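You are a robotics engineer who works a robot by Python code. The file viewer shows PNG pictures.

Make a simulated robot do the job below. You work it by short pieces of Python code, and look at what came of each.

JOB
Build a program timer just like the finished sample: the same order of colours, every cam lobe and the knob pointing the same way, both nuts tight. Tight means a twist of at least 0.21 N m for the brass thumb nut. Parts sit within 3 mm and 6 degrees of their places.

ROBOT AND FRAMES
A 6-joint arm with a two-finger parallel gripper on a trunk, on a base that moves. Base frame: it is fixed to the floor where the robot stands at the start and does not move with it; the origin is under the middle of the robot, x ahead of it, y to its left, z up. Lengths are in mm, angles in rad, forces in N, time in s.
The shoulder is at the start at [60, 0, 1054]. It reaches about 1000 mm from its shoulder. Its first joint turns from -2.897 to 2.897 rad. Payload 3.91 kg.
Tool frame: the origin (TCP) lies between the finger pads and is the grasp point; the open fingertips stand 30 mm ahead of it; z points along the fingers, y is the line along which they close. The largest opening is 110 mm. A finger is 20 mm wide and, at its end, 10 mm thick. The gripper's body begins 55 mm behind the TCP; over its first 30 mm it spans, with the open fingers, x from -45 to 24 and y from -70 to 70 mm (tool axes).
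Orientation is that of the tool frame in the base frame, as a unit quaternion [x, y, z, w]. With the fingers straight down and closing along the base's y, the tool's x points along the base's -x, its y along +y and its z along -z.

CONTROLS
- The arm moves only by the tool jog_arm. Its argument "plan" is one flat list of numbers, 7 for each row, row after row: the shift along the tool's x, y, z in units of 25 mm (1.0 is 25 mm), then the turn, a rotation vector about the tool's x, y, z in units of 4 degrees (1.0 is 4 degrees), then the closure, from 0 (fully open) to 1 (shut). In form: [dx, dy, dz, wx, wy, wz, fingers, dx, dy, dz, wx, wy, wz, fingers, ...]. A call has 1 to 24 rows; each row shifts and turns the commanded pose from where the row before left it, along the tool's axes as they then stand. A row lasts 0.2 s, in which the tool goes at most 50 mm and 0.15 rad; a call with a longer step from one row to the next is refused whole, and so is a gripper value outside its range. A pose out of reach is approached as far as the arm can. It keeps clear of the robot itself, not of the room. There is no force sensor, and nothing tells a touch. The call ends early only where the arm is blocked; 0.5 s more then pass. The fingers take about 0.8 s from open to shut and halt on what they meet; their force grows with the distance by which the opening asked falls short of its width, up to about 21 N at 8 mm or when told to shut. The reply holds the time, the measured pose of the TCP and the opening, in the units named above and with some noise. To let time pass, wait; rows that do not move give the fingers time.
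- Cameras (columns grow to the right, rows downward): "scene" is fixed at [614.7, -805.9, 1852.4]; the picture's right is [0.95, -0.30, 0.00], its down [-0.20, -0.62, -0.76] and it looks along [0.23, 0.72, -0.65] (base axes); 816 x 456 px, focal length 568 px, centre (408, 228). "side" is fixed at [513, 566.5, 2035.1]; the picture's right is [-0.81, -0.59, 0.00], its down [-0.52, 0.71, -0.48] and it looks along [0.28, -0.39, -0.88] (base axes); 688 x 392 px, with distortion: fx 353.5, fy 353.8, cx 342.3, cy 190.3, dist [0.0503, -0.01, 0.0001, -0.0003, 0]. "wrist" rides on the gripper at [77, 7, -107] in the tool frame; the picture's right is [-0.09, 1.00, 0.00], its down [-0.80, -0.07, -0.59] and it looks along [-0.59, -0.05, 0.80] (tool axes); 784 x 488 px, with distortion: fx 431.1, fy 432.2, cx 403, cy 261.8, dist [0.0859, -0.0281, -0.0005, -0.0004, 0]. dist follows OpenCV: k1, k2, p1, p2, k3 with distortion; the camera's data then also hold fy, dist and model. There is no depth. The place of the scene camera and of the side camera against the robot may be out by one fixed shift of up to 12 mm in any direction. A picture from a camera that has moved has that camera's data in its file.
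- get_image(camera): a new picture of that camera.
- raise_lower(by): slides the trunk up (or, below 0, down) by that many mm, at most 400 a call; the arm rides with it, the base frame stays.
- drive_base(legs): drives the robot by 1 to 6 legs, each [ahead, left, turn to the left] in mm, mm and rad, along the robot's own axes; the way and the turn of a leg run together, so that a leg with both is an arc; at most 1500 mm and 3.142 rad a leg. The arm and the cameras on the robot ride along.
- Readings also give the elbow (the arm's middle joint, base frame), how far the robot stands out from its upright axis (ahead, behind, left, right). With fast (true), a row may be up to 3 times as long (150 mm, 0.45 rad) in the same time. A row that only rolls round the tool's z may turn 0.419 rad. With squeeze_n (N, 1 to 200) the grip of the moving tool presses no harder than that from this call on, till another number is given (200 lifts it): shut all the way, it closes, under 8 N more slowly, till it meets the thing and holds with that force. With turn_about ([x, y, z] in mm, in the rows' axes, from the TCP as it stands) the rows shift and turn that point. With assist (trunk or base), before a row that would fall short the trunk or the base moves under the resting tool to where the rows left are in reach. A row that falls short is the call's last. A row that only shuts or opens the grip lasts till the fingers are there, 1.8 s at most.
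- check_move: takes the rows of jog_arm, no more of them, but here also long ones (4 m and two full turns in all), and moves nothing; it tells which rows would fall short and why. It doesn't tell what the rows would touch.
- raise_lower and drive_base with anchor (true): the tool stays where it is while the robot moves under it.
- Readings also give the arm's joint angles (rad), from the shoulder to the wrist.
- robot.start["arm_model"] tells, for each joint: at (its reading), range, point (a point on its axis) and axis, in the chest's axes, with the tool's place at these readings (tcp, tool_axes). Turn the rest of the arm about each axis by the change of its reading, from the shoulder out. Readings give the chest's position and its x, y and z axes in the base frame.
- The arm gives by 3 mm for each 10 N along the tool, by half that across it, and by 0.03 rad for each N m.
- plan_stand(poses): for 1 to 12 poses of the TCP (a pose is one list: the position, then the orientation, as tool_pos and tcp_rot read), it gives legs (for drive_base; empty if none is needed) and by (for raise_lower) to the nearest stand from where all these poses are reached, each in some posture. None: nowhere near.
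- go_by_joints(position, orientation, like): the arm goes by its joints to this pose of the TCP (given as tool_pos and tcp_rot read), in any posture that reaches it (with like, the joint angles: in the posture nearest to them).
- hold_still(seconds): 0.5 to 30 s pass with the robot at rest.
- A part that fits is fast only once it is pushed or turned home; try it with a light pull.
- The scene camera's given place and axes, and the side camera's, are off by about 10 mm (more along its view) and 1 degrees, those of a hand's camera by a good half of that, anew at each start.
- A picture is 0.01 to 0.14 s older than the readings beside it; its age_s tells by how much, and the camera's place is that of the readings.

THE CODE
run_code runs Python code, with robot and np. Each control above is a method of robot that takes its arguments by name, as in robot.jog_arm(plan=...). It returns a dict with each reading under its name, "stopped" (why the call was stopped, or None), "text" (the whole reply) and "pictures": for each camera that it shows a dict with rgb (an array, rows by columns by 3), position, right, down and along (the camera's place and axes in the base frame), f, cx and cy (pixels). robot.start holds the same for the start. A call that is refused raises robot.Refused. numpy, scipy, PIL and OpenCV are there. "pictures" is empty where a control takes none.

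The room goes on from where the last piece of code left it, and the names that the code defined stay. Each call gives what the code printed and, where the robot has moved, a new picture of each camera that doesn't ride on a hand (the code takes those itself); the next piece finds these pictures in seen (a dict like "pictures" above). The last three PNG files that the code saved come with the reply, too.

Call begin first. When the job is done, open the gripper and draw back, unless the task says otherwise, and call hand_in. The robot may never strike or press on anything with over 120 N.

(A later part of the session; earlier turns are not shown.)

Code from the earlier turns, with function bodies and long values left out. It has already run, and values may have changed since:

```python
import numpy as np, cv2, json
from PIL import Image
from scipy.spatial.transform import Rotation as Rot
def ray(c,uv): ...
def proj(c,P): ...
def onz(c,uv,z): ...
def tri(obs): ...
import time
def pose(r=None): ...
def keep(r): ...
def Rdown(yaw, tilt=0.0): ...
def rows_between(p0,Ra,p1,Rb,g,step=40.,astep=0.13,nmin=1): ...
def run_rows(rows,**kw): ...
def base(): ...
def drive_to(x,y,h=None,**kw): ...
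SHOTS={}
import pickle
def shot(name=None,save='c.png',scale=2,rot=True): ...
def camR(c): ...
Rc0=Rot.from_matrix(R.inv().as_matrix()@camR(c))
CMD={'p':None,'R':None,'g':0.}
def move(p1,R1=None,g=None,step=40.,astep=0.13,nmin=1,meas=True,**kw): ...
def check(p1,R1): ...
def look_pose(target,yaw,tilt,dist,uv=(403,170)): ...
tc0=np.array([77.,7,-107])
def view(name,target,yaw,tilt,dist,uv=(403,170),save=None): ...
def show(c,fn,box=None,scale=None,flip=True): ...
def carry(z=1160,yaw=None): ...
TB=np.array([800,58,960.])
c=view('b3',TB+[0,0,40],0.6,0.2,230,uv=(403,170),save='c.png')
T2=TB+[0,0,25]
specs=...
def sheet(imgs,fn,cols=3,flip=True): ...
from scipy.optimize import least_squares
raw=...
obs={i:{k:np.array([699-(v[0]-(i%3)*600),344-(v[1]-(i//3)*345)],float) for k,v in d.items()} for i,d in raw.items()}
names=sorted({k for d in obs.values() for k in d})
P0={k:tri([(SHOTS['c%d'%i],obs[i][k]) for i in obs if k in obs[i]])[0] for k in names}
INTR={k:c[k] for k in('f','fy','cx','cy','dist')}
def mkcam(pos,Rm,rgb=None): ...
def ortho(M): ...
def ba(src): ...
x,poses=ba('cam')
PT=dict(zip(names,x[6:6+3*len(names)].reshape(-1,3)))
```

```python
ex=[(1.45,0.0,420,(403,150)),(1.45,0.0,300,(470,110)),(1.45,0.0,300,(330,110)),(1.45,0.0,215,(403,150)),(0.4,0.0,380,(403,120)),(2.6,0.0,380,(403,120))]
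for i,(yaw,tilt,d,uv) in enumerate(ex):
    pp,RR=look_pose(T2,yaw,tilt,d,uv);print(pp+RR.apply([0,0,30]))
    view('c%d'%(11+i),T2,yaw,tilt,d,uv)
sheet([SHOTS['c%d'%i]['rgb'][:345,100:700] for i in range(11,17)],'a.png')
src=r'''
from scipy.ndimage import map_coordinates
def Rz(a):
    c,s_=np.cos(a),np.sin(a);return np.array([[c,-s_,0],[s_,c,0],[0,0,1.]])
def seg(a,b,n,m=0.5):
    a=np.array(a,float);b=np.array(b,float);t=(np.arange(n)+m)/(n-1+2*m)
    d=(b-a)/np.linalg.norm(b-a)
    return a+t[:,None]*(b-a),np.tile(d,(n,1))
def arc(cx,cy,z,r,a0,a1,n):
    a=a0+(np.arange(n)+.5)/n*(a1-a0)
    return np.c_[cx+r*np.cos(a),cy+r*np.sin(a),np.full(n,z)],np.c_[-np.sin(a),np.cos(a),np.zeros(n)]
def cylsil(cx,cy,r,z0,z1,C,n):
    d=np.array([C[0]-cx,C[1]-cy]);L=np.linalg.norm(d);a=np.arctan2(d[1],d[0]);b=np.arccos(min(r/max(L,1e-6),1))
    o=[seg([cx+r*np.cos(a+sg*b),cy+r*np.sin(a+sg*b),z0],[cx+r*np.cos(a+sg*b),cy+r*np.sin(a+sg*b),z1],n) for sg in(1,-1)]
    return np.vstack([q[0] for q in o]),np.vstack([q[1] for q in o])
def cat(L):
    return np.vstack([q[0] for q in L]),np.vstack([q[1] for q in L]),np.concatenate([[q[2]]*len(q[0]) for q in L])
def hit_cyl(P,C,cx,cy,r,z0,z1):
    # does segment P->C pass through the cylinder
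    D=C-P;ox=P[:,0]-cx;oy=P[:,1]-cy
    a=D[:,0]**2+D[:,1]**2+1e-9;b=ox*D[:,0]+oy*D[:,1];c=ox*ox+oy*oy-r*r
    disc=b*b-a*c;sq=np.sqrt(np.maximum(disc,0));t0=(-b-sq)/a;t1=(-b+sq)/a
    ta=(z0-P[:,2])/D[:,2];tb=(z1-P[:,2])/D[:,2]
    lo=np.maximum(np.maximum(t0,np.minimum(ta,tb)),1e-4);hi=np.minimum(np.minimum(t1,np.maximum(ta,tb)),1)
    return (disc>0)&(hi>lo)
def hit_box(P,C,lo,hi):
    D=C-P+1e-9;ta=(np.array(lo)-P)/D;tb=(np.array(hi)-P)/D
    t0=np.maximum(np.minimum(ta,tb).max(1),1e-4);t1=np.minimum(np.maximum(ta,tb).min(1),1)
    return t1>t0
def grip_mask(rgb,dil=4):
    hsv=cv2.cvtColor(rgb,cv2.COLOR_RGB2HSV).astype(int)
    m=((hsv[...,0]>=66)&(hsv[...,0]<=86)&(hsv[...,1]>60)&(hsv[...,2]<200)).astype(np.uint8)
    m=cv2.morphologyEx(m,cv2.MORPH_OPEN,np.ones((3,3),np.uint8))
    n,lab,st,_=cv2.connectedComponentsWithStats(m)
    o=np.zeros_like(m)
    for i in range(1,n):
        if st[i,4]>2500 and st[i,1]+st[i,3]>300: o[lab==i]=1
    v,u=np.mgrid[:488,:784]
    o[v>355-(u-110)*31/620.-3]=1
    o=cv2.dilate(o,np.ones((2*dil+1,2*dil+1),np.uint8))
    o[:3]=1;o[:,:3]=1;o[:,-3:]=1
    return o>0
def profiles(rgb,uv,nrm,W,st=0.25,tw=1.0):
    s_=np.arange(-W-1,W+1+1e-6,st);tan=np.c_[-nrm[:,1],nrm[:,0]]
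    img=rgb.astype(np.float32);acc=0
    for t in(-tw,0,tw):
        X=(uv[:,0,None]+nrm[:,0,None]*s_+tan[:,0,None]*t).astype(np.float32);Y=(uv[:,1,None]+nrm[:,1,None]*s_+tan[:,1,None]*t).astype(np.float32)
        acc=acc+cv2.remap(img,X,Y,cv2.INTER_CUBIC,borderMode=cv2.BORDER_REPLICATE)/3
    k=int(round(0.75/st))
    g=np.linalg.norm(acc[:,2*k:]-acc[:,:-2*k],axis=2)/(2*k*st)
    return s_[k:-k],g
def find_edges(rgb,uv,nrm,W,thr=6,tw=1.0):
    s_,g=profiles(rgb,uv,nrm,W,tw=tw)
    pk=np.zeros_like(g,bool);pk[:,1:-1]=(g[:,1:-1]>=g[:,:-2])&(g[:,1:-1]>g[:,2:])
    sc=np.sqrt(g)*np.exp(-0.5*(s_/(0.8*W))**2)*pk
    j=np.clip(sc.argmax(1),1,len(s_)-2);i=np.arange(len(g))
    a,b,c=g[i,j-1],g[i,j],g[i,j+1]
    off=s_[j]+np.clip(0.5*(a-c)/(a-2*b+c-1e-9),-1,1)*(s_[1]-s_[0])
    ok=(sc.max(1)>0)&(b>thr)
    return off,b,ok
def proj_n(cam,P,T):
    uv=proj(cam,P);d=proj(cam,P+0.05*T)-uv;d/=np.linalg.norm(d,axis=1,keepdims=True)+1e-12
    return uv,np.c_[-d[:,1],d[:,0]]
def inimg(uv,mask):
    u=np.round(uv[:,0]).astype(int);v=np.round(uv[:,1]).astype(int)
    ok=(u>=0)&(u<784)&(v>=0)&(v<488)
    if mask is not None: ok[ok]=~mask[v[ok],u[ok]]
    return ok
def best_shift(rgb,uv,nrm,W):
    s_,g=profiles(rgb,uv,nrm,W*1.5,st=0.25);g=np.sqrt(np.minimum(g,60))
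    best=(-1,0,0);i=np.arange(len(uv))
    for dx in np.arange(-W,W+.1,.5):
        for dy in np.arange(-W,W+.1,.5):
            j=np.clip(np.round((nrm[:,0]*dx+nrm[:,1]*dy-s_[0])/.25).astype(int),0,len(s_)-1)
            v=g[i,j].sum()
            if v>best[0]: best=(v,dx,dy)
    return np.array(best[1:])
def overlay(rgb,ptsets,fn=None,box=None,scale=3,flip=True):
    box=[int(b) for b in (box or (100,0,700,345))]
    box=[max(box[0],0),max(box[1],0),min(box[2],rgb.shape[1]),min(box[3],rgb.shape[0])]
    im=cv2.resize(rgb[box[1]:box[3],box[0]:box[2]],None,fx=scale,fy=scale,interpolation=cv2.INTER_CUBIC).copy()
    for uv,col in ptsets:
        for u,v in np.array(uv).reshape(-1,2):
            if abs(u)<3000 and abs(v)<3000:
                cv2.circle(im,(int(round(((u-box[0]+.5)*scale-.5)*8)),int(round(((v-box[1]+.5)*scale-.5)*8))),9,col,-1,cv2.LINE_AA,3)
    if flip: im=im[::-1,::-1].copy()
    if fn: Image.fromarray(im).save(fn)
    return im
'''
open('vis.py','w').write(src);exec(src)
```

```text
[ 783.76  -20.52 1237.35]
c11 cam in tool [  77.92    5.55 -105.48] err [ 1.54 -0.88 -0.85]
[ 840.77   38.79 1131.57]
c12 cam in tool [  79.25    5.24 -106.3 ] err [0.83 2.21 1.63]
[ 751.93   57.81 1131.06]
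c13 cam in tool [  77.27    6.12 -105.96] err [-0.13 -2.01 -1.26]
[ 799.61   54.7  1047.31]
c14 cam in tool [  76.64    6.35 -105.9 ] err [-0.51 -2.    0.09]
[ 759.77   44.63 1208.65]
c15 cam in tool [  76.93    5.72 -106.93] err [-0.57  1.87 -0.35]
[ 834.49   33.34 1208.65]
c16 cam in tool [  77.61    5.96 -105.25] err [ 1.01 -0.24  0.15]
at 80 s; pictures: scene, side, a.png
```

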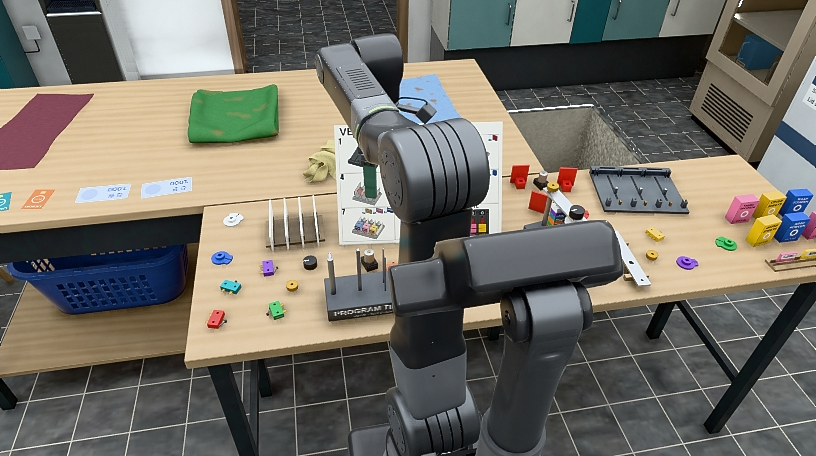

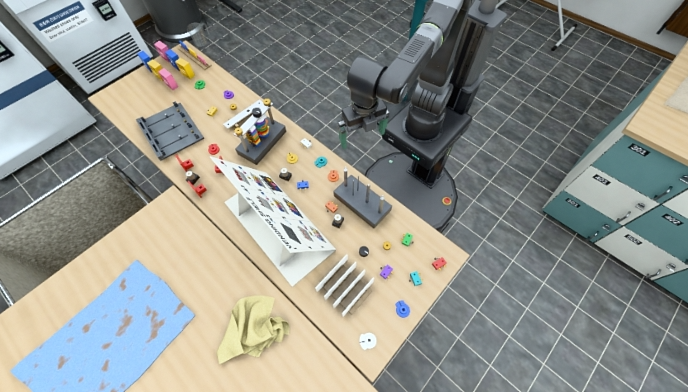

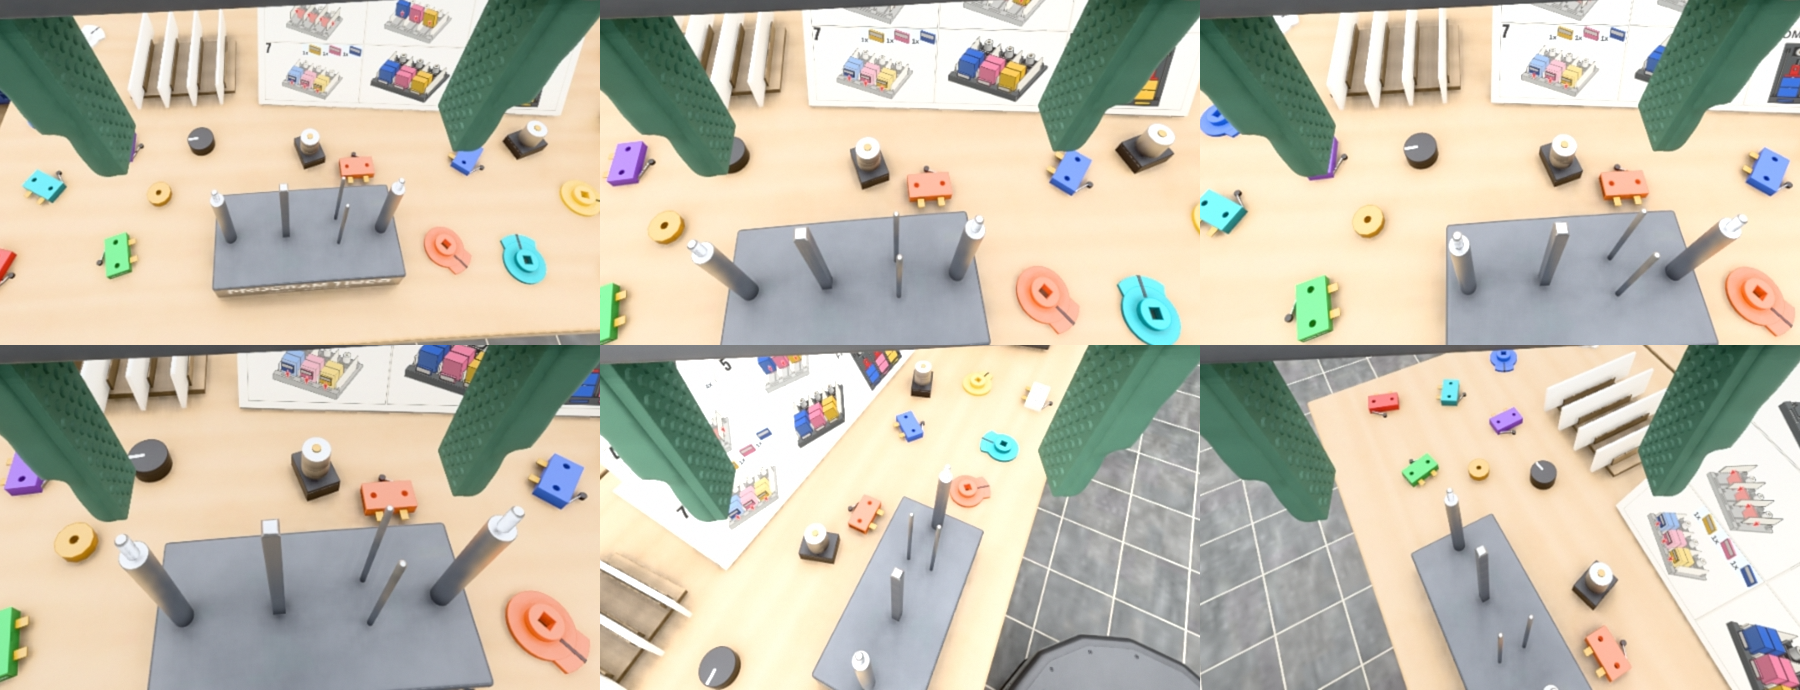

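```python
src2=r'''
BK=['Lx','Ly','xl','xr','rp','hp','rs','hs','xs','ws','hsh','xrod','yrod','rr','hr','ysh','y0rod','ash']
def base_model(m,C,zmin=0.,zrod=0.,studs=True):
    L=[];rb=1.5
    Lx,Ly=m['Lx'],m['Ly']
    for nm,a,b,nv,n in[('eB',(-1,1),(1,1),(0,1),40),('eF',(-1,-1),(1,-1),(0,-1),40),('eL',(-1,-1),(-1,1),(-1,0),20),('eR',(1,-1),(1,1),(1,0),20)]:
        A=np.array([a[0]*(Lx-rb),a[1]*(Ly-rb),-rb]);B=np.array([b[0]*(Lx-rb),b[1]*(Ly-rb),-rb])
        P,T=seg(A,B,n,1.0);nv=np.array([nv[0],nv[1],0.])
        d=C-A;h=d@nv;v=d[2];k=np.hypot(h,v)
        P=P+rb*(nv*v/k+np.array([0,0,-h/k]))
        L.append((P,T,nm))
    for nm,x in[('L',m['xl']),('R',m['xr'])]:
        L.append((*cylsil(x,0,m['rp'],3,m['hp']-3,C,20),'post'+nm))
        L.append((*arc(x,0,m['hp'],m['rp'],0,2*np.pi,20),'ptop'+nm))
        L.append((*cylsil(x,0,m['rs'],m['hp']+3,m['hs']-2,C,4),'stud'+nm))
        a=np.arctan2(C[1],C[0]-x)
        L.append((*arc(x,0,0,m['rp'],a-1.2,a+1.2,6),'pfoot'+nm))
        L.append((*arc(x,0,m['hs']-0.4,m['rs']-0.3,a+np.pi-1.0,a+np.pi+1.0,4),'stop'+nm))
    for nm,sg in[('B',1),('F',-1)]:
        y=m['y0rod']+sg*m['yrod']
        L.append((*cylsil(m['xrod'],y,m['rr'],3,m['hr']-2,C,20),'rod'+nm))
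        a=np.arctan2(C[1]-y,C[0]-m['xrod'])
        L.append((*arc(m['xrod'],y,m['hr']-0.3,m['rr']-0.2,a+np.pi-.8,a+np.pi+.8,3),'rtop'+nm))
    w=m['ws'];Rs=Rz(m['ash']);o=np.array([m['xs'],m['ysh'],0])
    cs=[(1,1),(-1,1),(-1,-1),(1,-1)]
    for i,(a,b) in enumerate(cs):
        P,T=seg([a*w,b*w,3],[a*w,b*w,m['hsh']-3],20);L.append((P@Rs.T+o,T,'sh%d'%i))
        a2,b2=cs[(i+1)%4];w2=w-0.4
        P,T=seg([a*w2,b*w2,m['hsh']-.4],[a2*w2,b2*w2,m['hsh']-.4],3,1.0);L.append((P@Rs.T+o,T@Rs.T,'st%d'%i))
    return cat(L)
def base_vis(m,C,P,lab):
    ok=np.ones(len(P),bool)
    ok[lab=='eB']=C[1]<m['Ly'];ok[lab=='eF']=C[1]>-m['Ly'];ok[lab=='eL']=C[0]>-m['Lx'];ok[lab=='eR']=C[0]<m['Lx']
    ends=lambda e:np.array([l.endswith(e) and not l.startswith('e') for l in lab]);st=lambda e:np.char.startswith(lab,e)
    for nm,x in[('L',m['xl']),('R',m['xr'])]:
        own=ends(nm)
        ok&=own|~hit_cyl(P,C,x,0,m['rp']+1.2,0,m['hp']+1)
        ok&=own|~hit_cyl(P,C,x,0,m['rs']+1.2,0,m['hs']+1)
        ok&=~((lab=='ptop'+nm)&hit_cyl(P,C,x,0,m['rs']+1,m['hp'],m['hs']+1))
        ok&=~(((lab=='post'+nm)|(lab=='pfoot'+nm))&(np.hypot(C[0]-x,C[1])<20))
    for nm,sg in[('B',1),('F',-1)]:
        ok&=ends(nm)|~hit_cyl(P,C,m['xrod'],m['y0rod']+sg*m['yrod'],m['rr']+1.2,0,m['hr']+1)
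    w=m['ws'];own=np.array([l[:2] in('sh','st') and l[2].isdigit() for l in lab])
    ok&=own|~hit_box(P,C,[m['xs']-w-1.2,-w-1.2,0],[m['xs']+w+1.2,w+1.2,m['hsh']+1])
    d=C-np.array([m['xs'],m['ysh'],0]);fv=[d[1]>w,d[0]<-w,d[1]<-w,d[0]>w]  # faces after corner i
    fs=[d[1]>w+12,d[0]<-w-12,d[1]<-w-12,d[0]>w+12]
    for i in range(4):
        ok[lab=='sh%d'%i]&=(fv[i]!=fv[i-1])
        ok[lab=='st%d'%i]&=(not fv[i])
    return ok
def local_cam(cam,o,Rm):
    return mkcam(Rm.T@(cam['position']-o),Rm.T@camR(cam),cam.get('rgb'))
def nudge(cam,d,piv=None):
    Rd=Rot.from_rotvec(d[3:]).as_matrix()
    piv=cam['position'] if piv is None else piv
    return mkcam(piv+Rd@(cam['position']-piv)+d[:3],Rd@camR(cam),cam.get('rgb'))
'''
open('vis2.py','w').write(src2);exec(src2)
BM=dict(Lx=97,Ly=48.5,xl=-80.5,xr=80.5,rp=6.3,hp=109,rs=3,hs=124.5,xs=-21.5,ws=4,hsh=124.5,xrod=34,yrod=12.8,rr=2,hr=107,ysh=0,y0rod=0,ash=0)
BO=np.array([812.5,50.9,891.8]);BA=np.arctan2(41.08-60.73,892.61-732.42);print(BA)
HE=x[:6].copy()
def cam_he(c,he=None):
    he=HE if he is None else he
    RR=ortho(camR(c));return mkcam(c['position']+RR@he[:3],RR@Rot.from_rotvec(he[3:]).as_matrix(),c['rgb'])
ims=[]
for n in ['c4','c11','c14','c15']:
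    cam=local_cam(cam_he(SHOTS[n]),BO,Rz(BA));P,T,lab=base_model(BM,cam['position']);ok=base_vis(BM,cam['position'],P,lab)
    uv=proj(cam,P);ok&=inimg(uv,grip_mask(cam['rgb']))
    ims.append(overlay(cam['rgb'],[(uv[ok],(255,0,0))],box=(170,0,600,260),scale=2))
sheet(ims,'a.png',2,False)
```

```text
-0.12205706673015981
at 80 s; pictures: a.png
```

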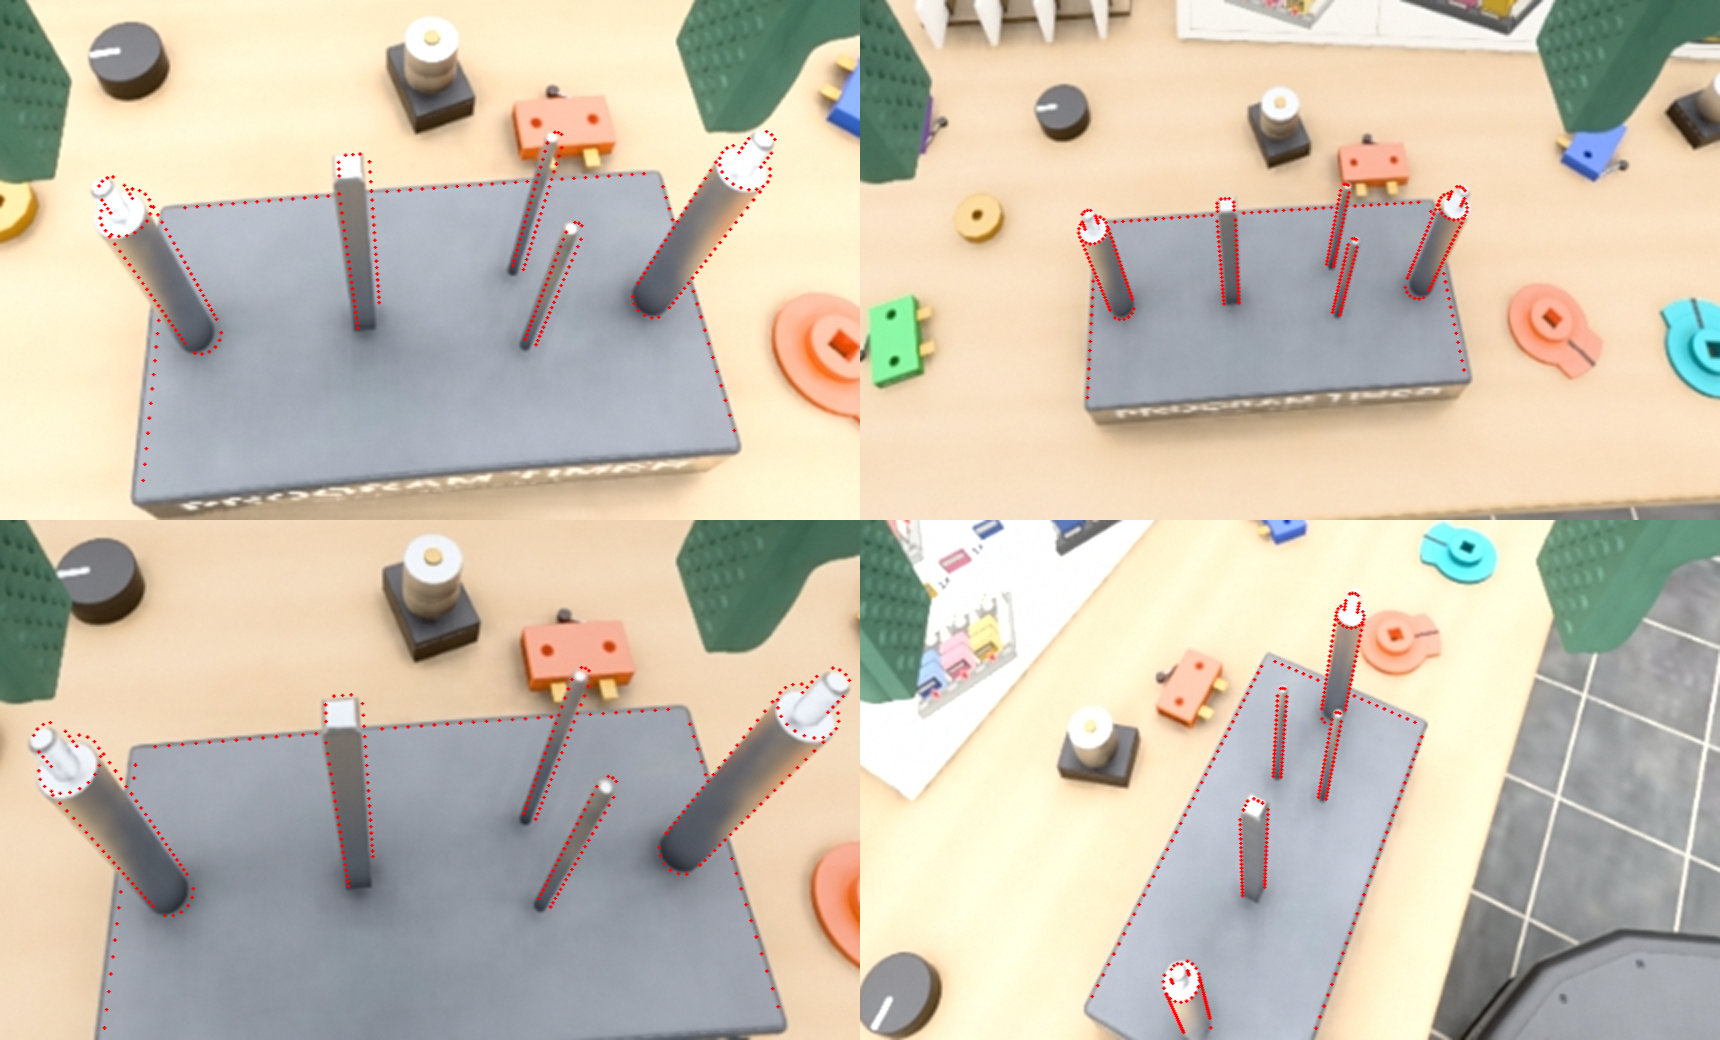

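```python
src3=r'''
PIV=np.array([0,0,100.])
def shift_cam(cam,sh,depth):
    # move the camera so that the picture of things at this depth shifts by sh px
    return mkcam(cam['position']-cam['right']*sh[0]*depth/431-cam['down']*sh[1]*depth/431,camR(cam),cam.get('rgb'))
def measure(cam,P,T,ok,mask,W,thr=5):
    uv,nr=proj_n(cam,P,T);ok=ok&inimg(uv,mask);idx=np.where(ok)[0]
    off,g,good=find_edges(cam['rgb'],uv[idx],nr[idx],W,thr)
    idx=idx[good];return idx,uv[idx]+nr[idx]*off[good,None],nr[idx],np.sqrt(np.minimum(g[good],30)/30)
def fit_base(cam0,m,mask,extra_vis=None,Ws=(4,3,2,1.5,1.5),coarse=6,sp=2.0,sr=0.006,modelf=None):
    modelf=modelf or (lambda C:base_model(m,C))
    cam=cam0
    def vis(cam,P,lab):
        ok=base_vis(m,cam['position'],P,lab)
        if extra_vis is not None: ok&=extra_vis(cam['position'],P,lab)
        return ok
    d=np.zeros(6)
    if coarse:
        P,T,lab=modelf(cam['position']);uv,nr=proj_n(cam,P,T);ok=vis(cam,P,lab)&inimg(uv,mask)
        sh=best_shift(cam['rgb'],uv[ok],nr[ok],coarse);dep=np.median((P[ok]-cam['position'])@cam['along'])
        d[:3]=shift_cam(cam,sh,dep)['position']-cam['position'];cam=nudge(cam0,d,PIV)
    for W in Ws:
        P,T,lab=modelf(cam['position']);idx,q,nr,w=measure(cam,P,T,vis(cam,P,lab),mask,W)
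        f=lambda d:np.r_[((proj(nudge(cam0,d,PIV),P[idx])-q)*nr).sum(1)*w/0.5,d[:3]/sp,d[3:]/sr]
        o=least_squares(f,d,loss='cauchy',f_scale=max(W/2.,1.),x_scale=[1,1,1,.005,.005,.005]);d=o.x;cam=nudge(cam0,d,PIV)
    res=((proj(cam,P[idx])-q)*nr).sum(1)
    cov=np.linalg.inv(o.jac.T@o.jac)
    return cam,dict(d=d,res=res,lab=lab[idx],uv=proj(cam,P[idx]),q=q,sd=np.sqrt(np.diag(cov)),n=len(idx),mad=np.median(abs(res)))
'''
open('vis3.py','w').write(src3);exec(src3)
VN=['c%d'%i for i in range(17)]+['b1','b2','b3']
MASK={n:grip_mask(SHOTS[n]['rgb']) for n in VN}
LC={}
t=time.time()
for n in VN:
    LC[n],inf=fit_base(local_cam(cam_he(SHOTS[n]),BO,Rz(BA)),BM,MASK[n]);print(n,inf['n'],round(inf['mad'],2),inf['d'][:3],inf['d'][3:]*1000)
print(time.time()-t)
```

```text
c0 325 0.19 [ 0.97  0.08 -6.  ] [-2.5  -0.93 -0.14]
c1 273 0.26 [ 4.63 -0.01 -6.08] [-1.35  9.99  1.27]
c2 352 0.25 [-0.2  -0.23 -6.02] [-0.44  1.29 -0.21]
c3 352 0.19 [ 1.32  1.04 -9.04] [ 2.   -2.43  1.72]
c4 334 0.34 [ 1.62  0.89 -2.04] [-10.49   0.76   2.82]
c5 346 0.25 [ 0.48 -0.56 -5.93] [ 3.25 -0.92  2.49]
c6 282 0.32 [ 0.43  0.98 -2.17] [ -9.86 -13.1   -0.15]
c7 244 0.21 [ 1.39  0.29 -7.93] [ 2.4  11.46  0.07]
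c8 245 0.31 [-3.42 -0.51 -3.44] [ 0.3  -6.94  0.5 ]
c9 294 0.33 [-0.08  1.11 -2.75] [-11.84   2.02   1.9 ]
c10 300 0.35 [ 1.44  0.85 -2.48] [-16.7    6.62   3.57]
c11 342 0.28 [-0.71  1.14 -3.48] [-12.83   0.3    1.87]
c12 336 0.38 [-0.27  0.95 -4.13] [-10.15  -3.59   0.97]
c13 341 0.28 [ 0.52  0.48 -2.19] [-8.17  4.7   2.25]
c14 329 0.38 [ 0.87  0.9  -1.25] [-13.     0.02   1.13]
c15 358 0.23 [-0.    0.29 -3.11] [-10.58  16.83   4.05]
c16 294 0.2 [ 0.11  1.26 -0.81] [ -8.89 -15.91  -3.87]
b1 331 0.34 [-0.07  2.37 -1.63] [-11.03   3.96   2.59]
b2 286 0.31 [ 0.48  2.15 -4.74] [15.04  0.54  0.74]
b3 271 0.25 [ 1.48  1.25 -0.37] [-13.45  15.51   6.29]
5.013692140579224
at 80 s; pictures: none, as the robot has not moved
```

```python
FK_=[k for k in BK if k!='xl']
def joint(W,src='cam',verbose=False):
    global BM,BO,BA,HE
    nv=len(VN);ng=len(FK_)+10;N=ng+6*nv
    H=np.zeros((N,N));b=np.zeros(N);tot=[];pri=[]
    for vi,n in enumerate(VN):
        cam=LC[n];P,T,lab=base_model(BM,cam['position']);idx,q,nr,w=measure(cam,P,T,base_vis(BM,cam['position'],P,lab),MASK[n],W)
        def f(z):
            m=dict(BM)
            for k,v in zip(FK_,z): m[k]=m[k]+v
            m['xl']=-m['xr'];k=len(FK_)
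            c2=nudge(cam,z[ng:],PIV)
            r1=((proj(c2,base_model(m,c2['position'])[0][idx])-q)*nr).sum(1)
            c3=local_cam(cam_he(SHOTS[n],HE+z[k:k+6]),BO+z[k+6:k+9],Rz(BA+z[k+9]))
            r2=np.r_[(c2['position']-c3['position'])/1.0,Rot.from_matrix(camR(c2)@camR(c3).T).as_rotvec()/0.0025]
            return r1,r2
        z=np.zeros(ng+6);r1,r2=f(z);ww=w/0.7/np.sqrt(1+(r1/(0.3*W))**2)
        J=[]
        for j in range(ng+6):
            z=np.zeros(ng+6);z[j]=1e-4;a1,a2=f(z);J.append(np.r_[(a1-r1)*ww,a2-r2]/1e-4)
        J=np.array(J).T;r=np.r_[r1*ww,r2];ii=np.r_[np.arange(ng),ng+6*vi+np.arange(6)]
        H[np.ix_(ii,ii)]+=J.T@J;b[ii]+=J.T@r;tot.append(r1);pri.append(r2)
    H+=np.eye(N)*1e-4;dz=-np.linalg.solve(H,b);sd=np.sqrt(np.diag(np.linalg.inv(H)))
    for k,v in zip(FK_,dz): BM[k]+=v
    BM['xl']=-BM['xr'];k=len(FK_);HE=HE+dz[k:k+6];BO=BO+dz[k+6:k+9];BA+=dz[k+9]
    for vi,n in enumerate(VN): LC[n]=nudge(LC[n],dz[ng+6*vi:ng+6*vi+6],PIV)
    print('mad',np.median(abs(np.concatenate(tot))),'prior sd',np.std(pri,0))
    if verbose: print({k:round(v,3) for k,v in BM.items()},'\nHE',HE[:3],np.degrees(HE[3:]),'sd',sd[k:k+3],np.degrees(sd[k+3:k+6]),'\nBO',BO,BA,sd[k+6:k+10])
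for W in(3,3,2,2,1.5,1.5): joint(W)
joint(1.5,verbose=True)
ims=[]
for n in ['c4','c3','c14','c9']:
    cam=LC[n];P,T,lab=base_model(BM,cam['position']);ok=base_vis(BM,cam['position'],P,lab)
    uv=proj(cam,P);ok&=inimg(uv,MASK[n])
    ims.append(overlay(cam['rgb'],[(uv[ok],(255,0,0))],box=(170,0,600,260),scale=2))
sheet(ims,'a.png',2,False)
```

```text
mad 0.3038753438678785 prior sd [3.02 2.05 3.37 3.07 3.21 0.8 ]
mad 0.1851187199322245 prior sd [1.17 0.98 2.06 1.69 1.2  0.51]
mad 0.1537376977366478 prior sd [0.79 0.68 1.21 0.99 0.68 0.48]
mad 0.1320413201976783 prior sd [0.57 0.56 0.72 0.6  0.42 0.38]
mad 0.12770122660789998 prior sd [0.55 0.55 0.66 0.52 0.42 0.35]
mad 0.1257768571346744 prior sd [0.55 0.54 0.65 0.48 0.42 0.33]
mad 0.12543709575503026 prior sd [0.54 0.54 0.64 0.46 0.42 0.33]
{'Lx': np.float64(99.632), 'Ly': np.float64(49.742), 'xl': np.float64(-81.912), 'xr': np.float64(81.912), 'rp': np.float64(6.245), 'hp': np.float64(106.872), 'rs': np.float64(2.736), 'hs': np.float64(124.303), 'xs': np.float64(-21.956), 'ws': np.float64(3.887), 'hsh': np.float64(124.311), 'xrod': np.float64(33.961), 'yrod': np.float64(12.956), 'rr': np.float64(1.879), 'hr': np.float64(106.375), 'ysh': np.float64(0.004), 'y0rod': np.float64(-0.046), 'ash': np.float64(-0.001)} 
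HE [-2.13  1.52  0.2 ] [-0.11  0.29 -0.51] sd [0.45 0.85 1.47] [0.04 0.1  0.11] 
BO [812.46  50.58 892.14] -0.12430485726132084 [0.33 0.32 1.23 0.  ]
at 80 s; pictures: a.png
```

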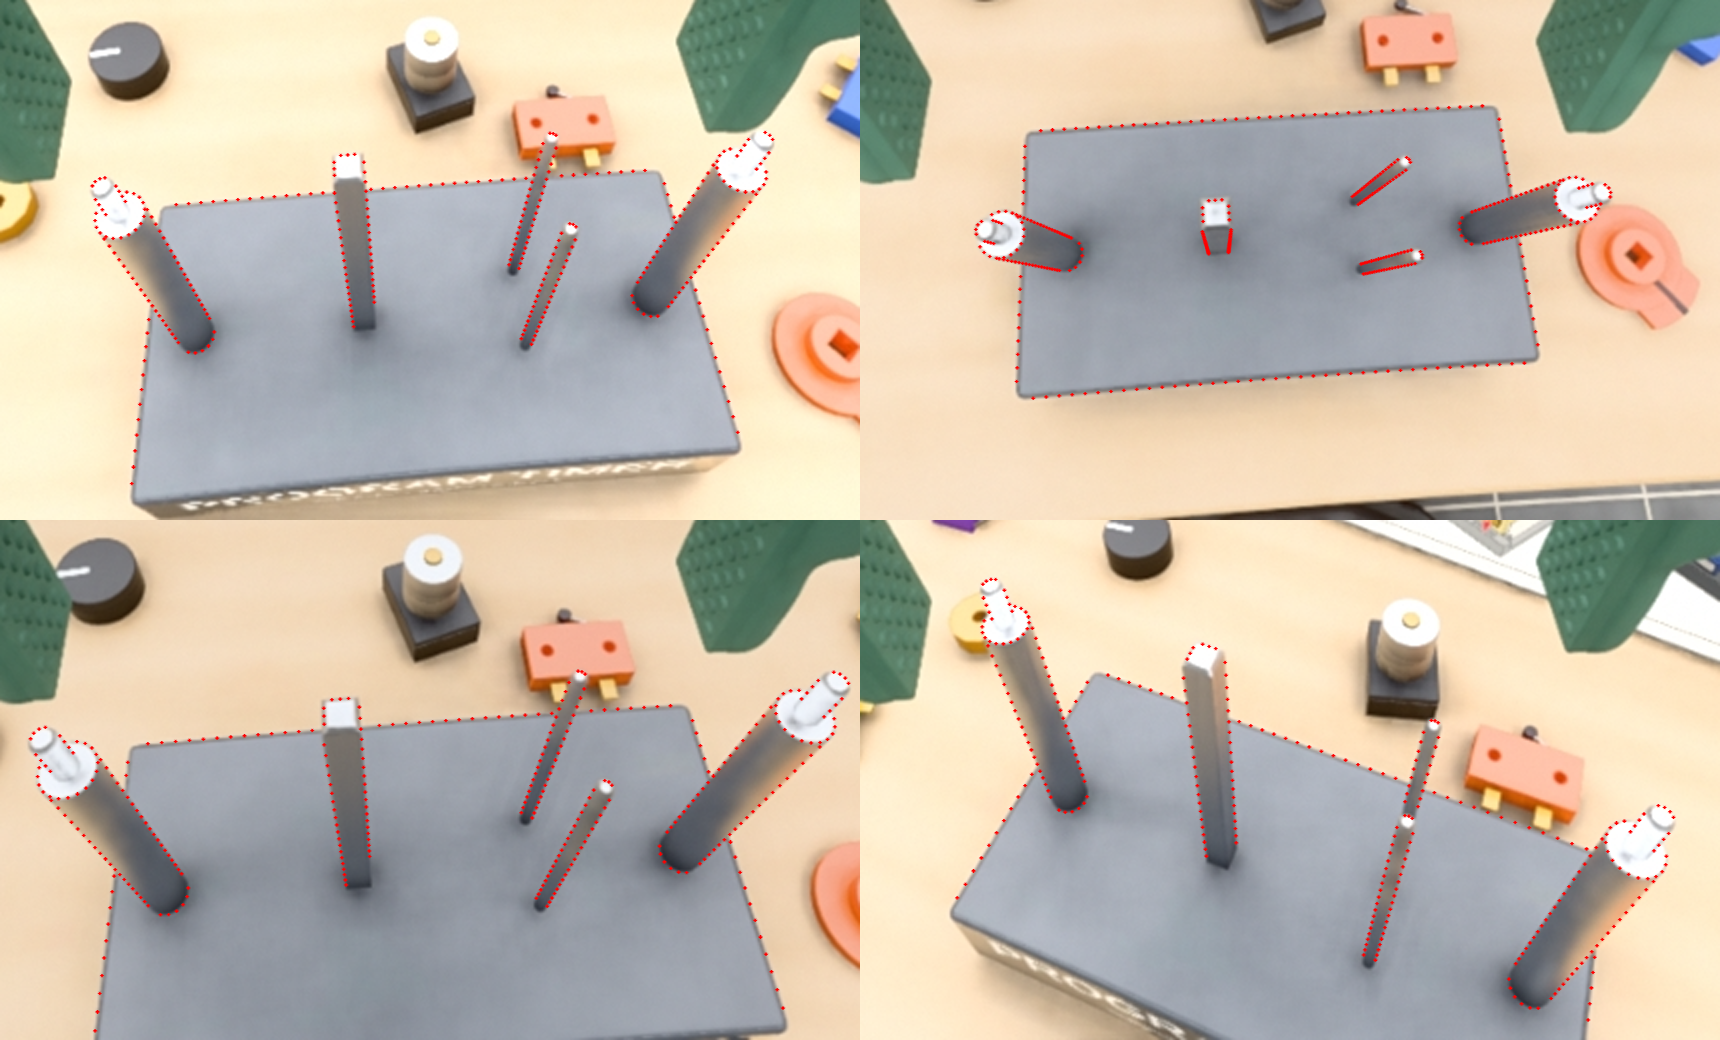

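```python
k=82/BM['xr']
BM={kk:float(v*k) for kk,v in BM.items()};BM.update(xl=-82.,xr=82.,xs=-22.,xrod=34.,yrod=13.,ysh=0.,y0rod=0.,ash=0.)
for n in VN: LC[n],inf=fit_base(LC[n],BM,MASK[n],coarse=0,Ws=(1.5,1.5),sp=20,sr=.1)
def f(z):
    res=[]
    for n in VN:
        c=SHOTS[n];Rt=Rot.from_quat(c['tcp_rot']);pw=np.array(c['tool_pos'])+Rt.apply(z[:3]);Rw=(Rt*Rc0*Rot.from_rotvec(z[3:6])).as_matrix()
        Rb=Rz(z[9])@Rot.from_rotvec([z[10],z[11],0]).as_matrix()
        res.append(np.r_[(Rb@LC[n]['position']+z[6:9]-pw)/0.7,Rot.from_matrix(Rb@camR(LC[n])@Rw.T).as_rotvec()/0.002])
    return np.ravel(res)
o=least_squares(f,np.r_[tc0,0,0,0,BO,BA,0,0]);z=o.x
print(z[:3],np.degrees(z[3:6]),z[6:9],z[9:]*1000,'sd',np.sqrt(np.diag(np.linalg.inv(o.jac.T@o.jac)))[[0,1,2,8]]);print(o.fun.reshape(-1,6).std(0))
TC=z[:3].copy();RC=(Rc0*Rot.from_rotvec(z[3:6])).as_matrix();BO=z[6:9].copy();BA=z[9]
def cam_from_tool(p,R,rgb=None):
    R=R.as_matrix() if isinstance(R,Rot) else R
    return mkcam(p+R@TC,R@RC,rgb)
def tool_from_cam(cam):
    R=camR(cam)@RC.T;return cam['position']-R@TC,Rot.from_matrix(R)
def wcam(c):
    # best world guess: mean of both readings
    a=cam_from_tool(np.array(c['tool_pos']),Rot.from_quat(c['tcp_rot']),c['rgb']);return a
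def jog(dw=(0,0,0),rv=(0,0,0),n=1,g=None,pad=0,**kw):
    # world-frame relative move
    p,R=pose();g=CMD['g'] if g is None else g;CMD['g']=g
    rows=rows_between(p,R,p+np.array(dw,float),Rot.from_rotvec(rv)*R,g,nmin=n)+[[0]*6+[g]]*pad
    return run_rows(rows,**kw)
def vtool():
    c=shot(save=None);cam,inf=fit_base(local_cam(wcam(c),BO,Rz(BA)),BM,grip_mask(c['rgb']),sp=3,sr=.01)
    p,R=tool_from_cam(cam);return p,R,inf,c
move(BO+Rz(BA)@[0,0,185],Rdown(BA+np.pi/2))
p0,Ra,inf,c=vtool();print(p0,inf['mad'],inf['sd'])
acc=np.zeros(3)
for d in [(0,0,0),(0,0,0),(.3,0,0),(.3,0,0),(.3,0,0),(-.3,0,0),(-.3,0,0),(0,.5,0),(0,.5,0),(0,-.5,0),(0,0,-1),(0,0,-1),(2,0,0),(-2,0,0),(0,0,30),(0,0,-30)]:
    jog(Rz(BA)@np.array(d));acc+=d
    p,R,inf,c=vtool();pm,Rm=pose()
    print(d,'vis-cmd',p-p0-acc,'rot mrad',(R*Ra.inv()).as_rotvec()*1000,'read-vis',Rz(BA).T@(pm-BO)-p)
```

```text
[  76.56    3.74 -108.81] [-0.11  0.41 -0.66] [811.94  51.25 894.  ] [-121.57    0.89    0.76] sd [0.22 0.31 0.77 0.77]
[0.94 1.21 0.94 0.81 0.97 0.58]
[ -1.28   1.39 184.48] 0.14454873479695196 [0.04 0.04 0.1  0.   0.   0.  ]
(0, 0, 0) vis-cmd [ 0.15 -0.37  0.51] rot mrad [1.51 0.84 3.05] read-vis [0.23 1.04 0.01]
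(0, 0, 0) vis-cmd [ 0.1  -0.26  0.7 ] rot mrad [1.8  0.8  4.07] read-vis [ 0.28  0.92 -0.07]
(0.3, 0, 0) vis-cmd [-0.22 -0.2   0.78] rot mrad [1.72 0.77 4.26] read-vis [ 0.3   0.87 -0.06]
(0.3, 0, 0) vis-cmd [0.13 0.18 0.37] rot mrad [2.01 0.92 4.44] read-vis [1.51 0.92 0.26]
(0.3, 0, 0) vis-cmd [0.4  0.37 0.74] rot mrad [1.3  1.05 4.39] read-vis [1.48 0.39 0.38]
(-0.3, 0, 0) vis-cmd [ 0.64 -0.11  0.39] rot mrad [2.02 1.1  4.23] read-vis [ 0.55 -0.86  0.53]
(-0.3, 0, 0) vis-cmd [ 0.46 -0.13  0.58] rot mrad [0.52 0.75 4.28] read-vis [ 0.56 -1.11  0.74]
(0, 0.5, 0) vis-cmd [ 0.35 -0.67  0.8 ] rot mrad [0.89 0.99 4.28] read-vis [ 0.65 -0.96  0.52]
(0, 0.5, 0) vis-cmd [ 0.17 -0.64  0.41] rot mrad [1.62 0.93 4.16] read-vis [1.11 1.15 0.31]
(0, -0.5, 0) vis-cmd [ 0.52 -0.15  0.68] rot mrad [1.89 1.01 4.37] read-vis [1.31 0.83 0.55]
(0, 0, -1) vis-cmd [ 0.27 -0.5   0.39] rot mrad [1.24 0.76 4.34] read-vis [ 0.4  -0.07  0.23]
(0, 0, -1) vis-cmd [ 0.25 -0.43  1.27] rot mrad [0.93 0.8  4.46] read-vis [ 0.42 -0.14  0.35]
(2, 0, 0) vis-cmd [-0.1   0.15  0.63] rot mrad [1.35 0.85 4.71] read-vis [ 0.54 -0.3   0.69]
(-2, 0, 0) vis-cmd [ 0.77 -0.18  0.17] rot mrad [2.11 1.11 4.12] read-vis [0.24 0.16 1.45]
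(0, 0, 30) vis-cmd [ 0.92 -0.14 -0.03] rot mrad [3.8  1.46 4.06] read-vis [0.04 1.32 0.25]
(0, 0, -30) vis-cmd [-0.04  0.02 -0.16] rot mrad [0.12 0.61 4.04] read-vis [-1.    0.21  0.38]
at 89 s; pictures: scene, side
```

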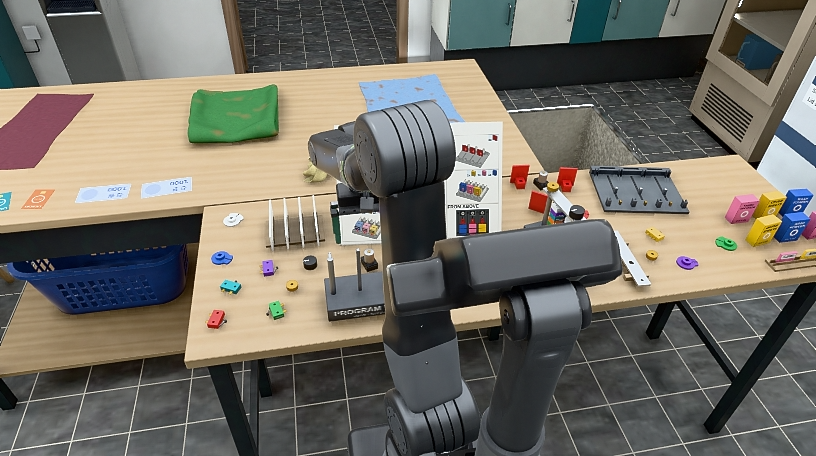

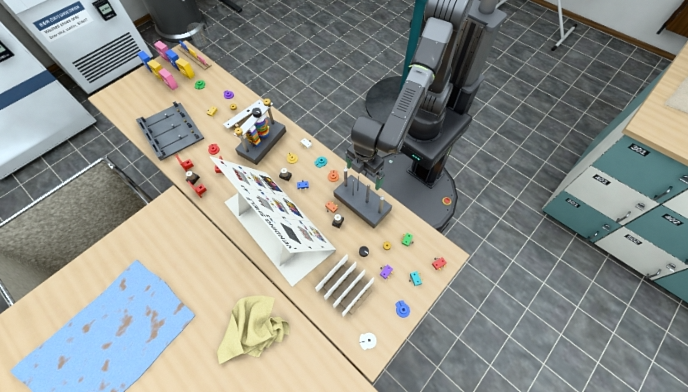

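```python
def grip(g,**kw):
    CMD['g']=g
    r=keep(robot.jog_arm(plan=[0,0,0,0,0,0,float(g)],**kw));return r['finger_gap']
move(BO+Rz(BA)@[-190,20,190],Rdown(BA+np.pi/2))
ims=[]
for i,g in enumerate([0.0,0.3,0.6,0.8,1.0]):
    gap=grip(g);robot.hold_still(seconds=0.5);c=shot('g%d'%i,save=None);print(g,gap)
    cam=cam_from_tool(np.zeros(3),np.eye(3))
    pts=[[x_,sg*gap/2,z_] for sg in(1,-1) for x_ in(-10,10) for z_ in(30,20,10,0)]
    ims.append(overlay(c['rgb'],[(proj(cam,pts),(255,0,0))],box=(200,130,640,350),scale=2))
sheet(ims,'a.png',2,False)
```

```text
0.0 110.0
0.3 76.9
0.6 44.0
0.8 22.1
1.0 0.0
at 97 s; pictures: scene, side, a.png
```

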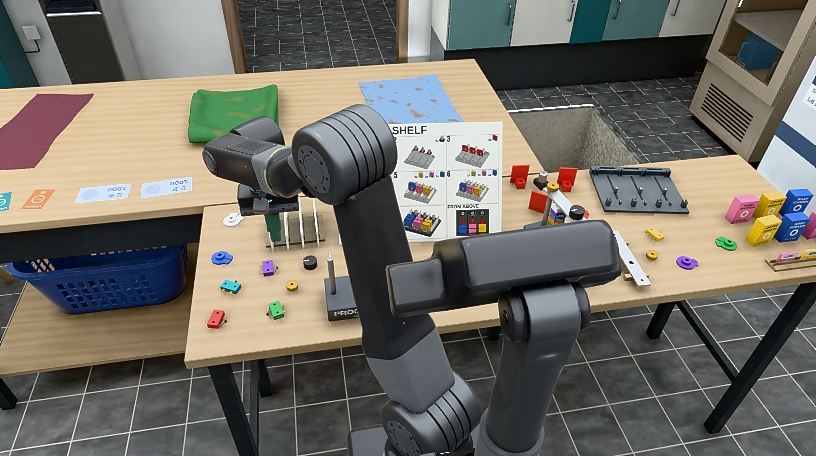

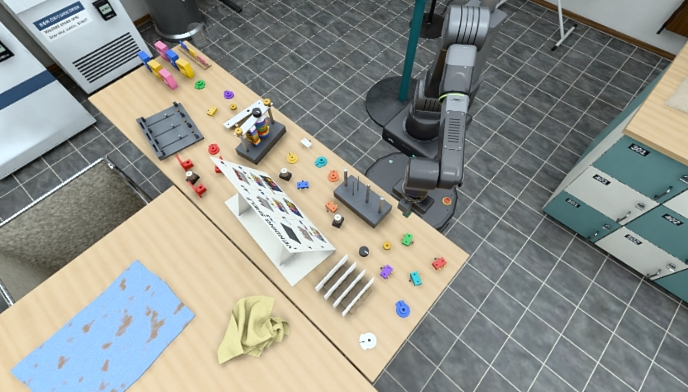

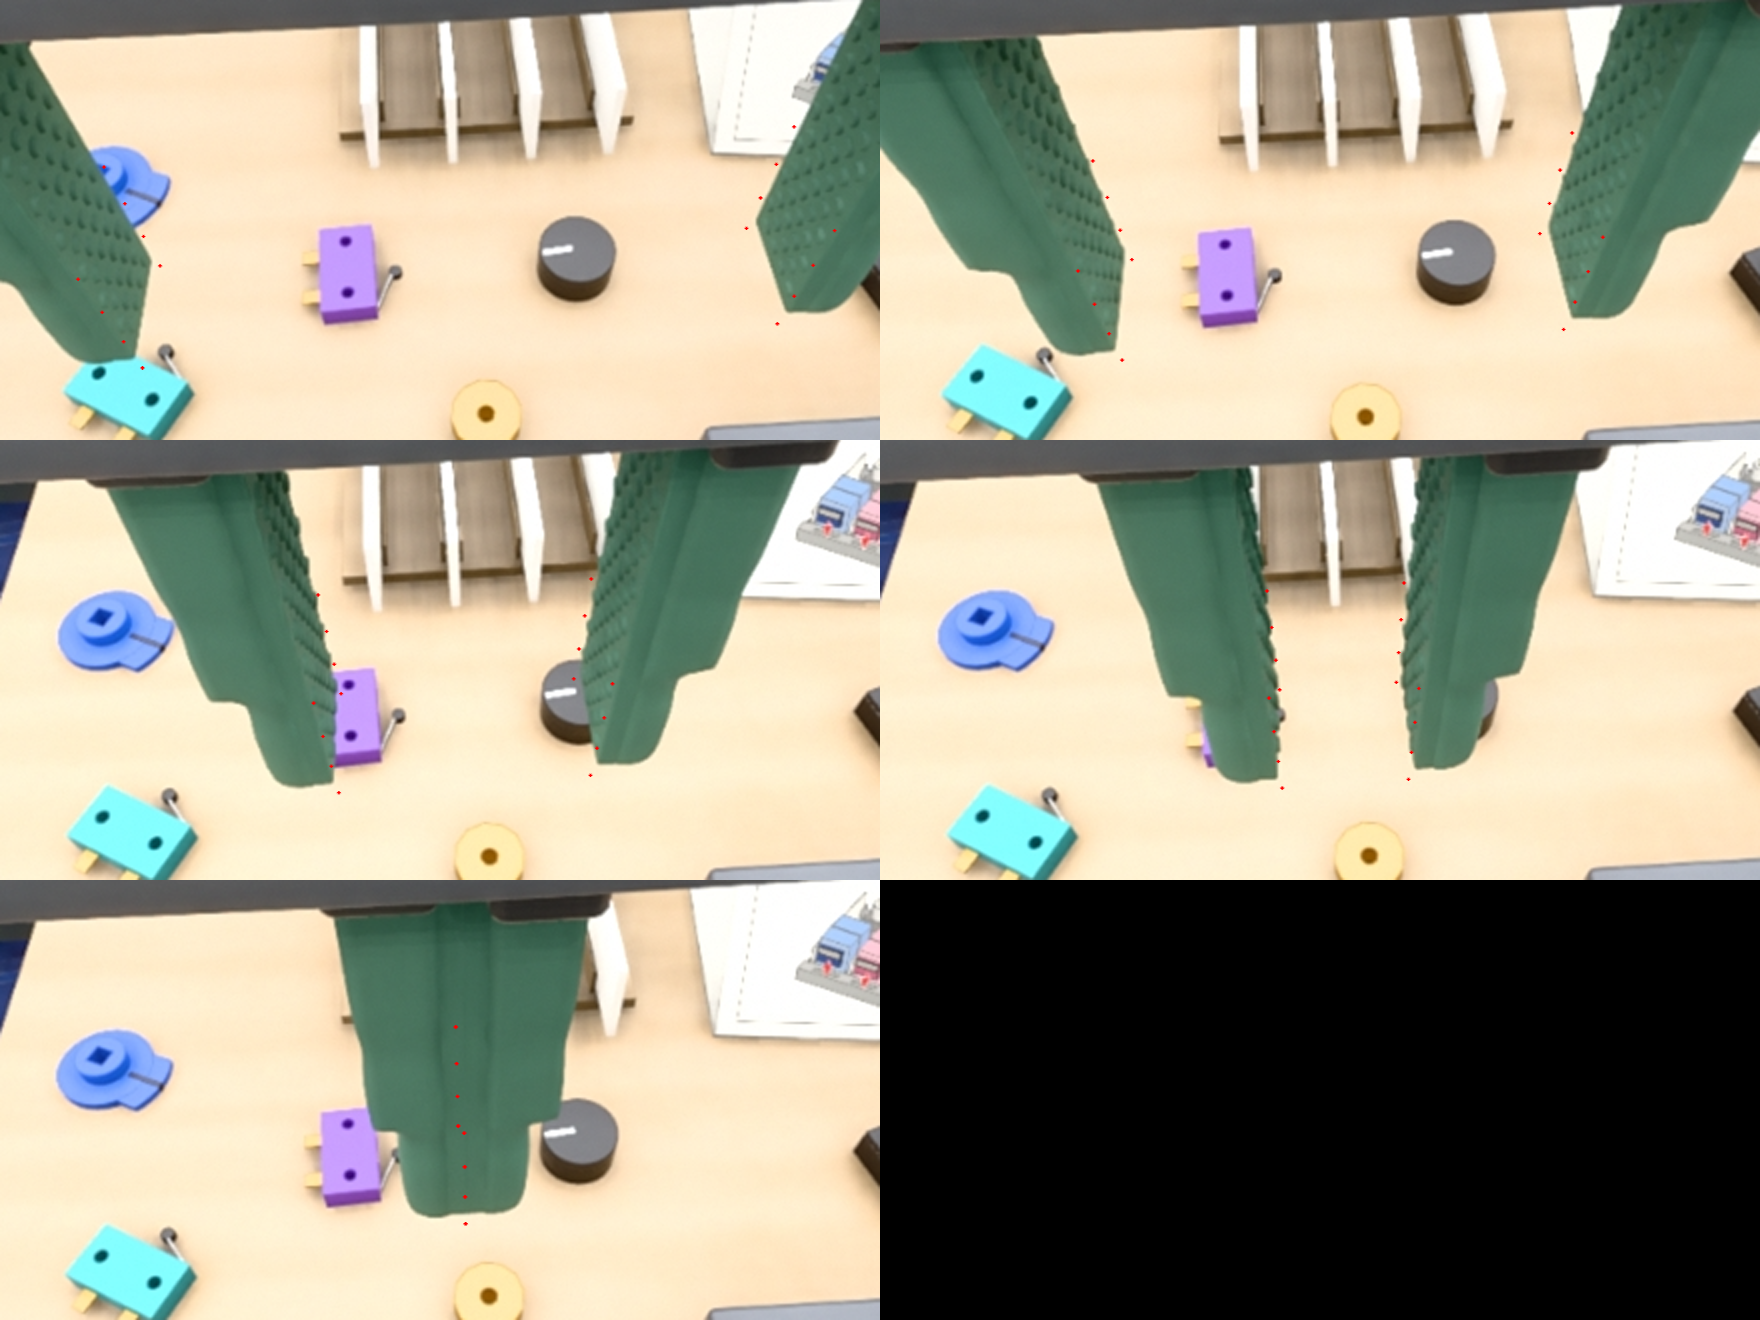

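```python
camT=cam_from_tool(np.zeros(3),np.eye(3))
def px(X,Y,ox=0,oy=0): return np.array([640-(X-ox+.5)/2-.5,350-(Y-oy+.5)/2-.5])
near=[(110,px(135,357),px(787,311)),(76.9,px(1115,349,880),px(1574,316,880)),(44,px(333,781,0,440),px(599,762,0,440)),(22.1,px(1277,777,880,440),px(1416,767,880,440))]
far=[(110,px(151,262),px(757,221)),(76.9,px(1124,253,880),px(1550,228,880))]
def f(z):
    r=[]
    for D,(x_,z_) in((near,z[0:2]),(far,z[2:4])):
        for gap,a,b in D:
            r.append(proj(camT,[x_,gap/2+z[4]+z[5],z_])[0]-a);r.append(proj(camT,[x_,-gap/2-z[4]+z[5],z_])[0]-b)
    return np.ravel(r)
o=least_squares(f,[10,30,-10,30,0,0]);print(o.x,o.fun)
# look at parts from near
ims=[]
grip(0)
for n,(tgt,yaw) in enumerate([([610,205,862],1.45),([610,205,862],0.3),([640,130,862],1.45)]):
    c=view('d%d'%n,tgt,yaw,0,200,(403,150));ims.append(overlay(c['rgb'],[],box=(200,0,620,300),scale=2))
sheet(ims,'a.png',2,False)
```

```text
[ 9.   27.6  -9.59 27.5   1.07 -0.39] [ 0.28  0.4  -0.21 -0.17 -0.04  0.31  0.62 -0.49  0.13 -0.04  0.04 -0.41  0.14  0.27 -0.18  0.06 -0.18  0.74 -0.41 -0.48 -0.28 -0.62  0.06  0.4 ]
d0 cam in tool [  77.66    4.83 -105.61] err [-1.67 -0.91 -1.11]
d1 cam in tool [  76.92    5.57 -104.25] err [0.47 2.1  1.49]
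d2 cam in tool [  77.4     6.37 -105.85] err [ 1.03 -1.11 -0.61]
at 104 s; pictures: scene, side, a.png
```

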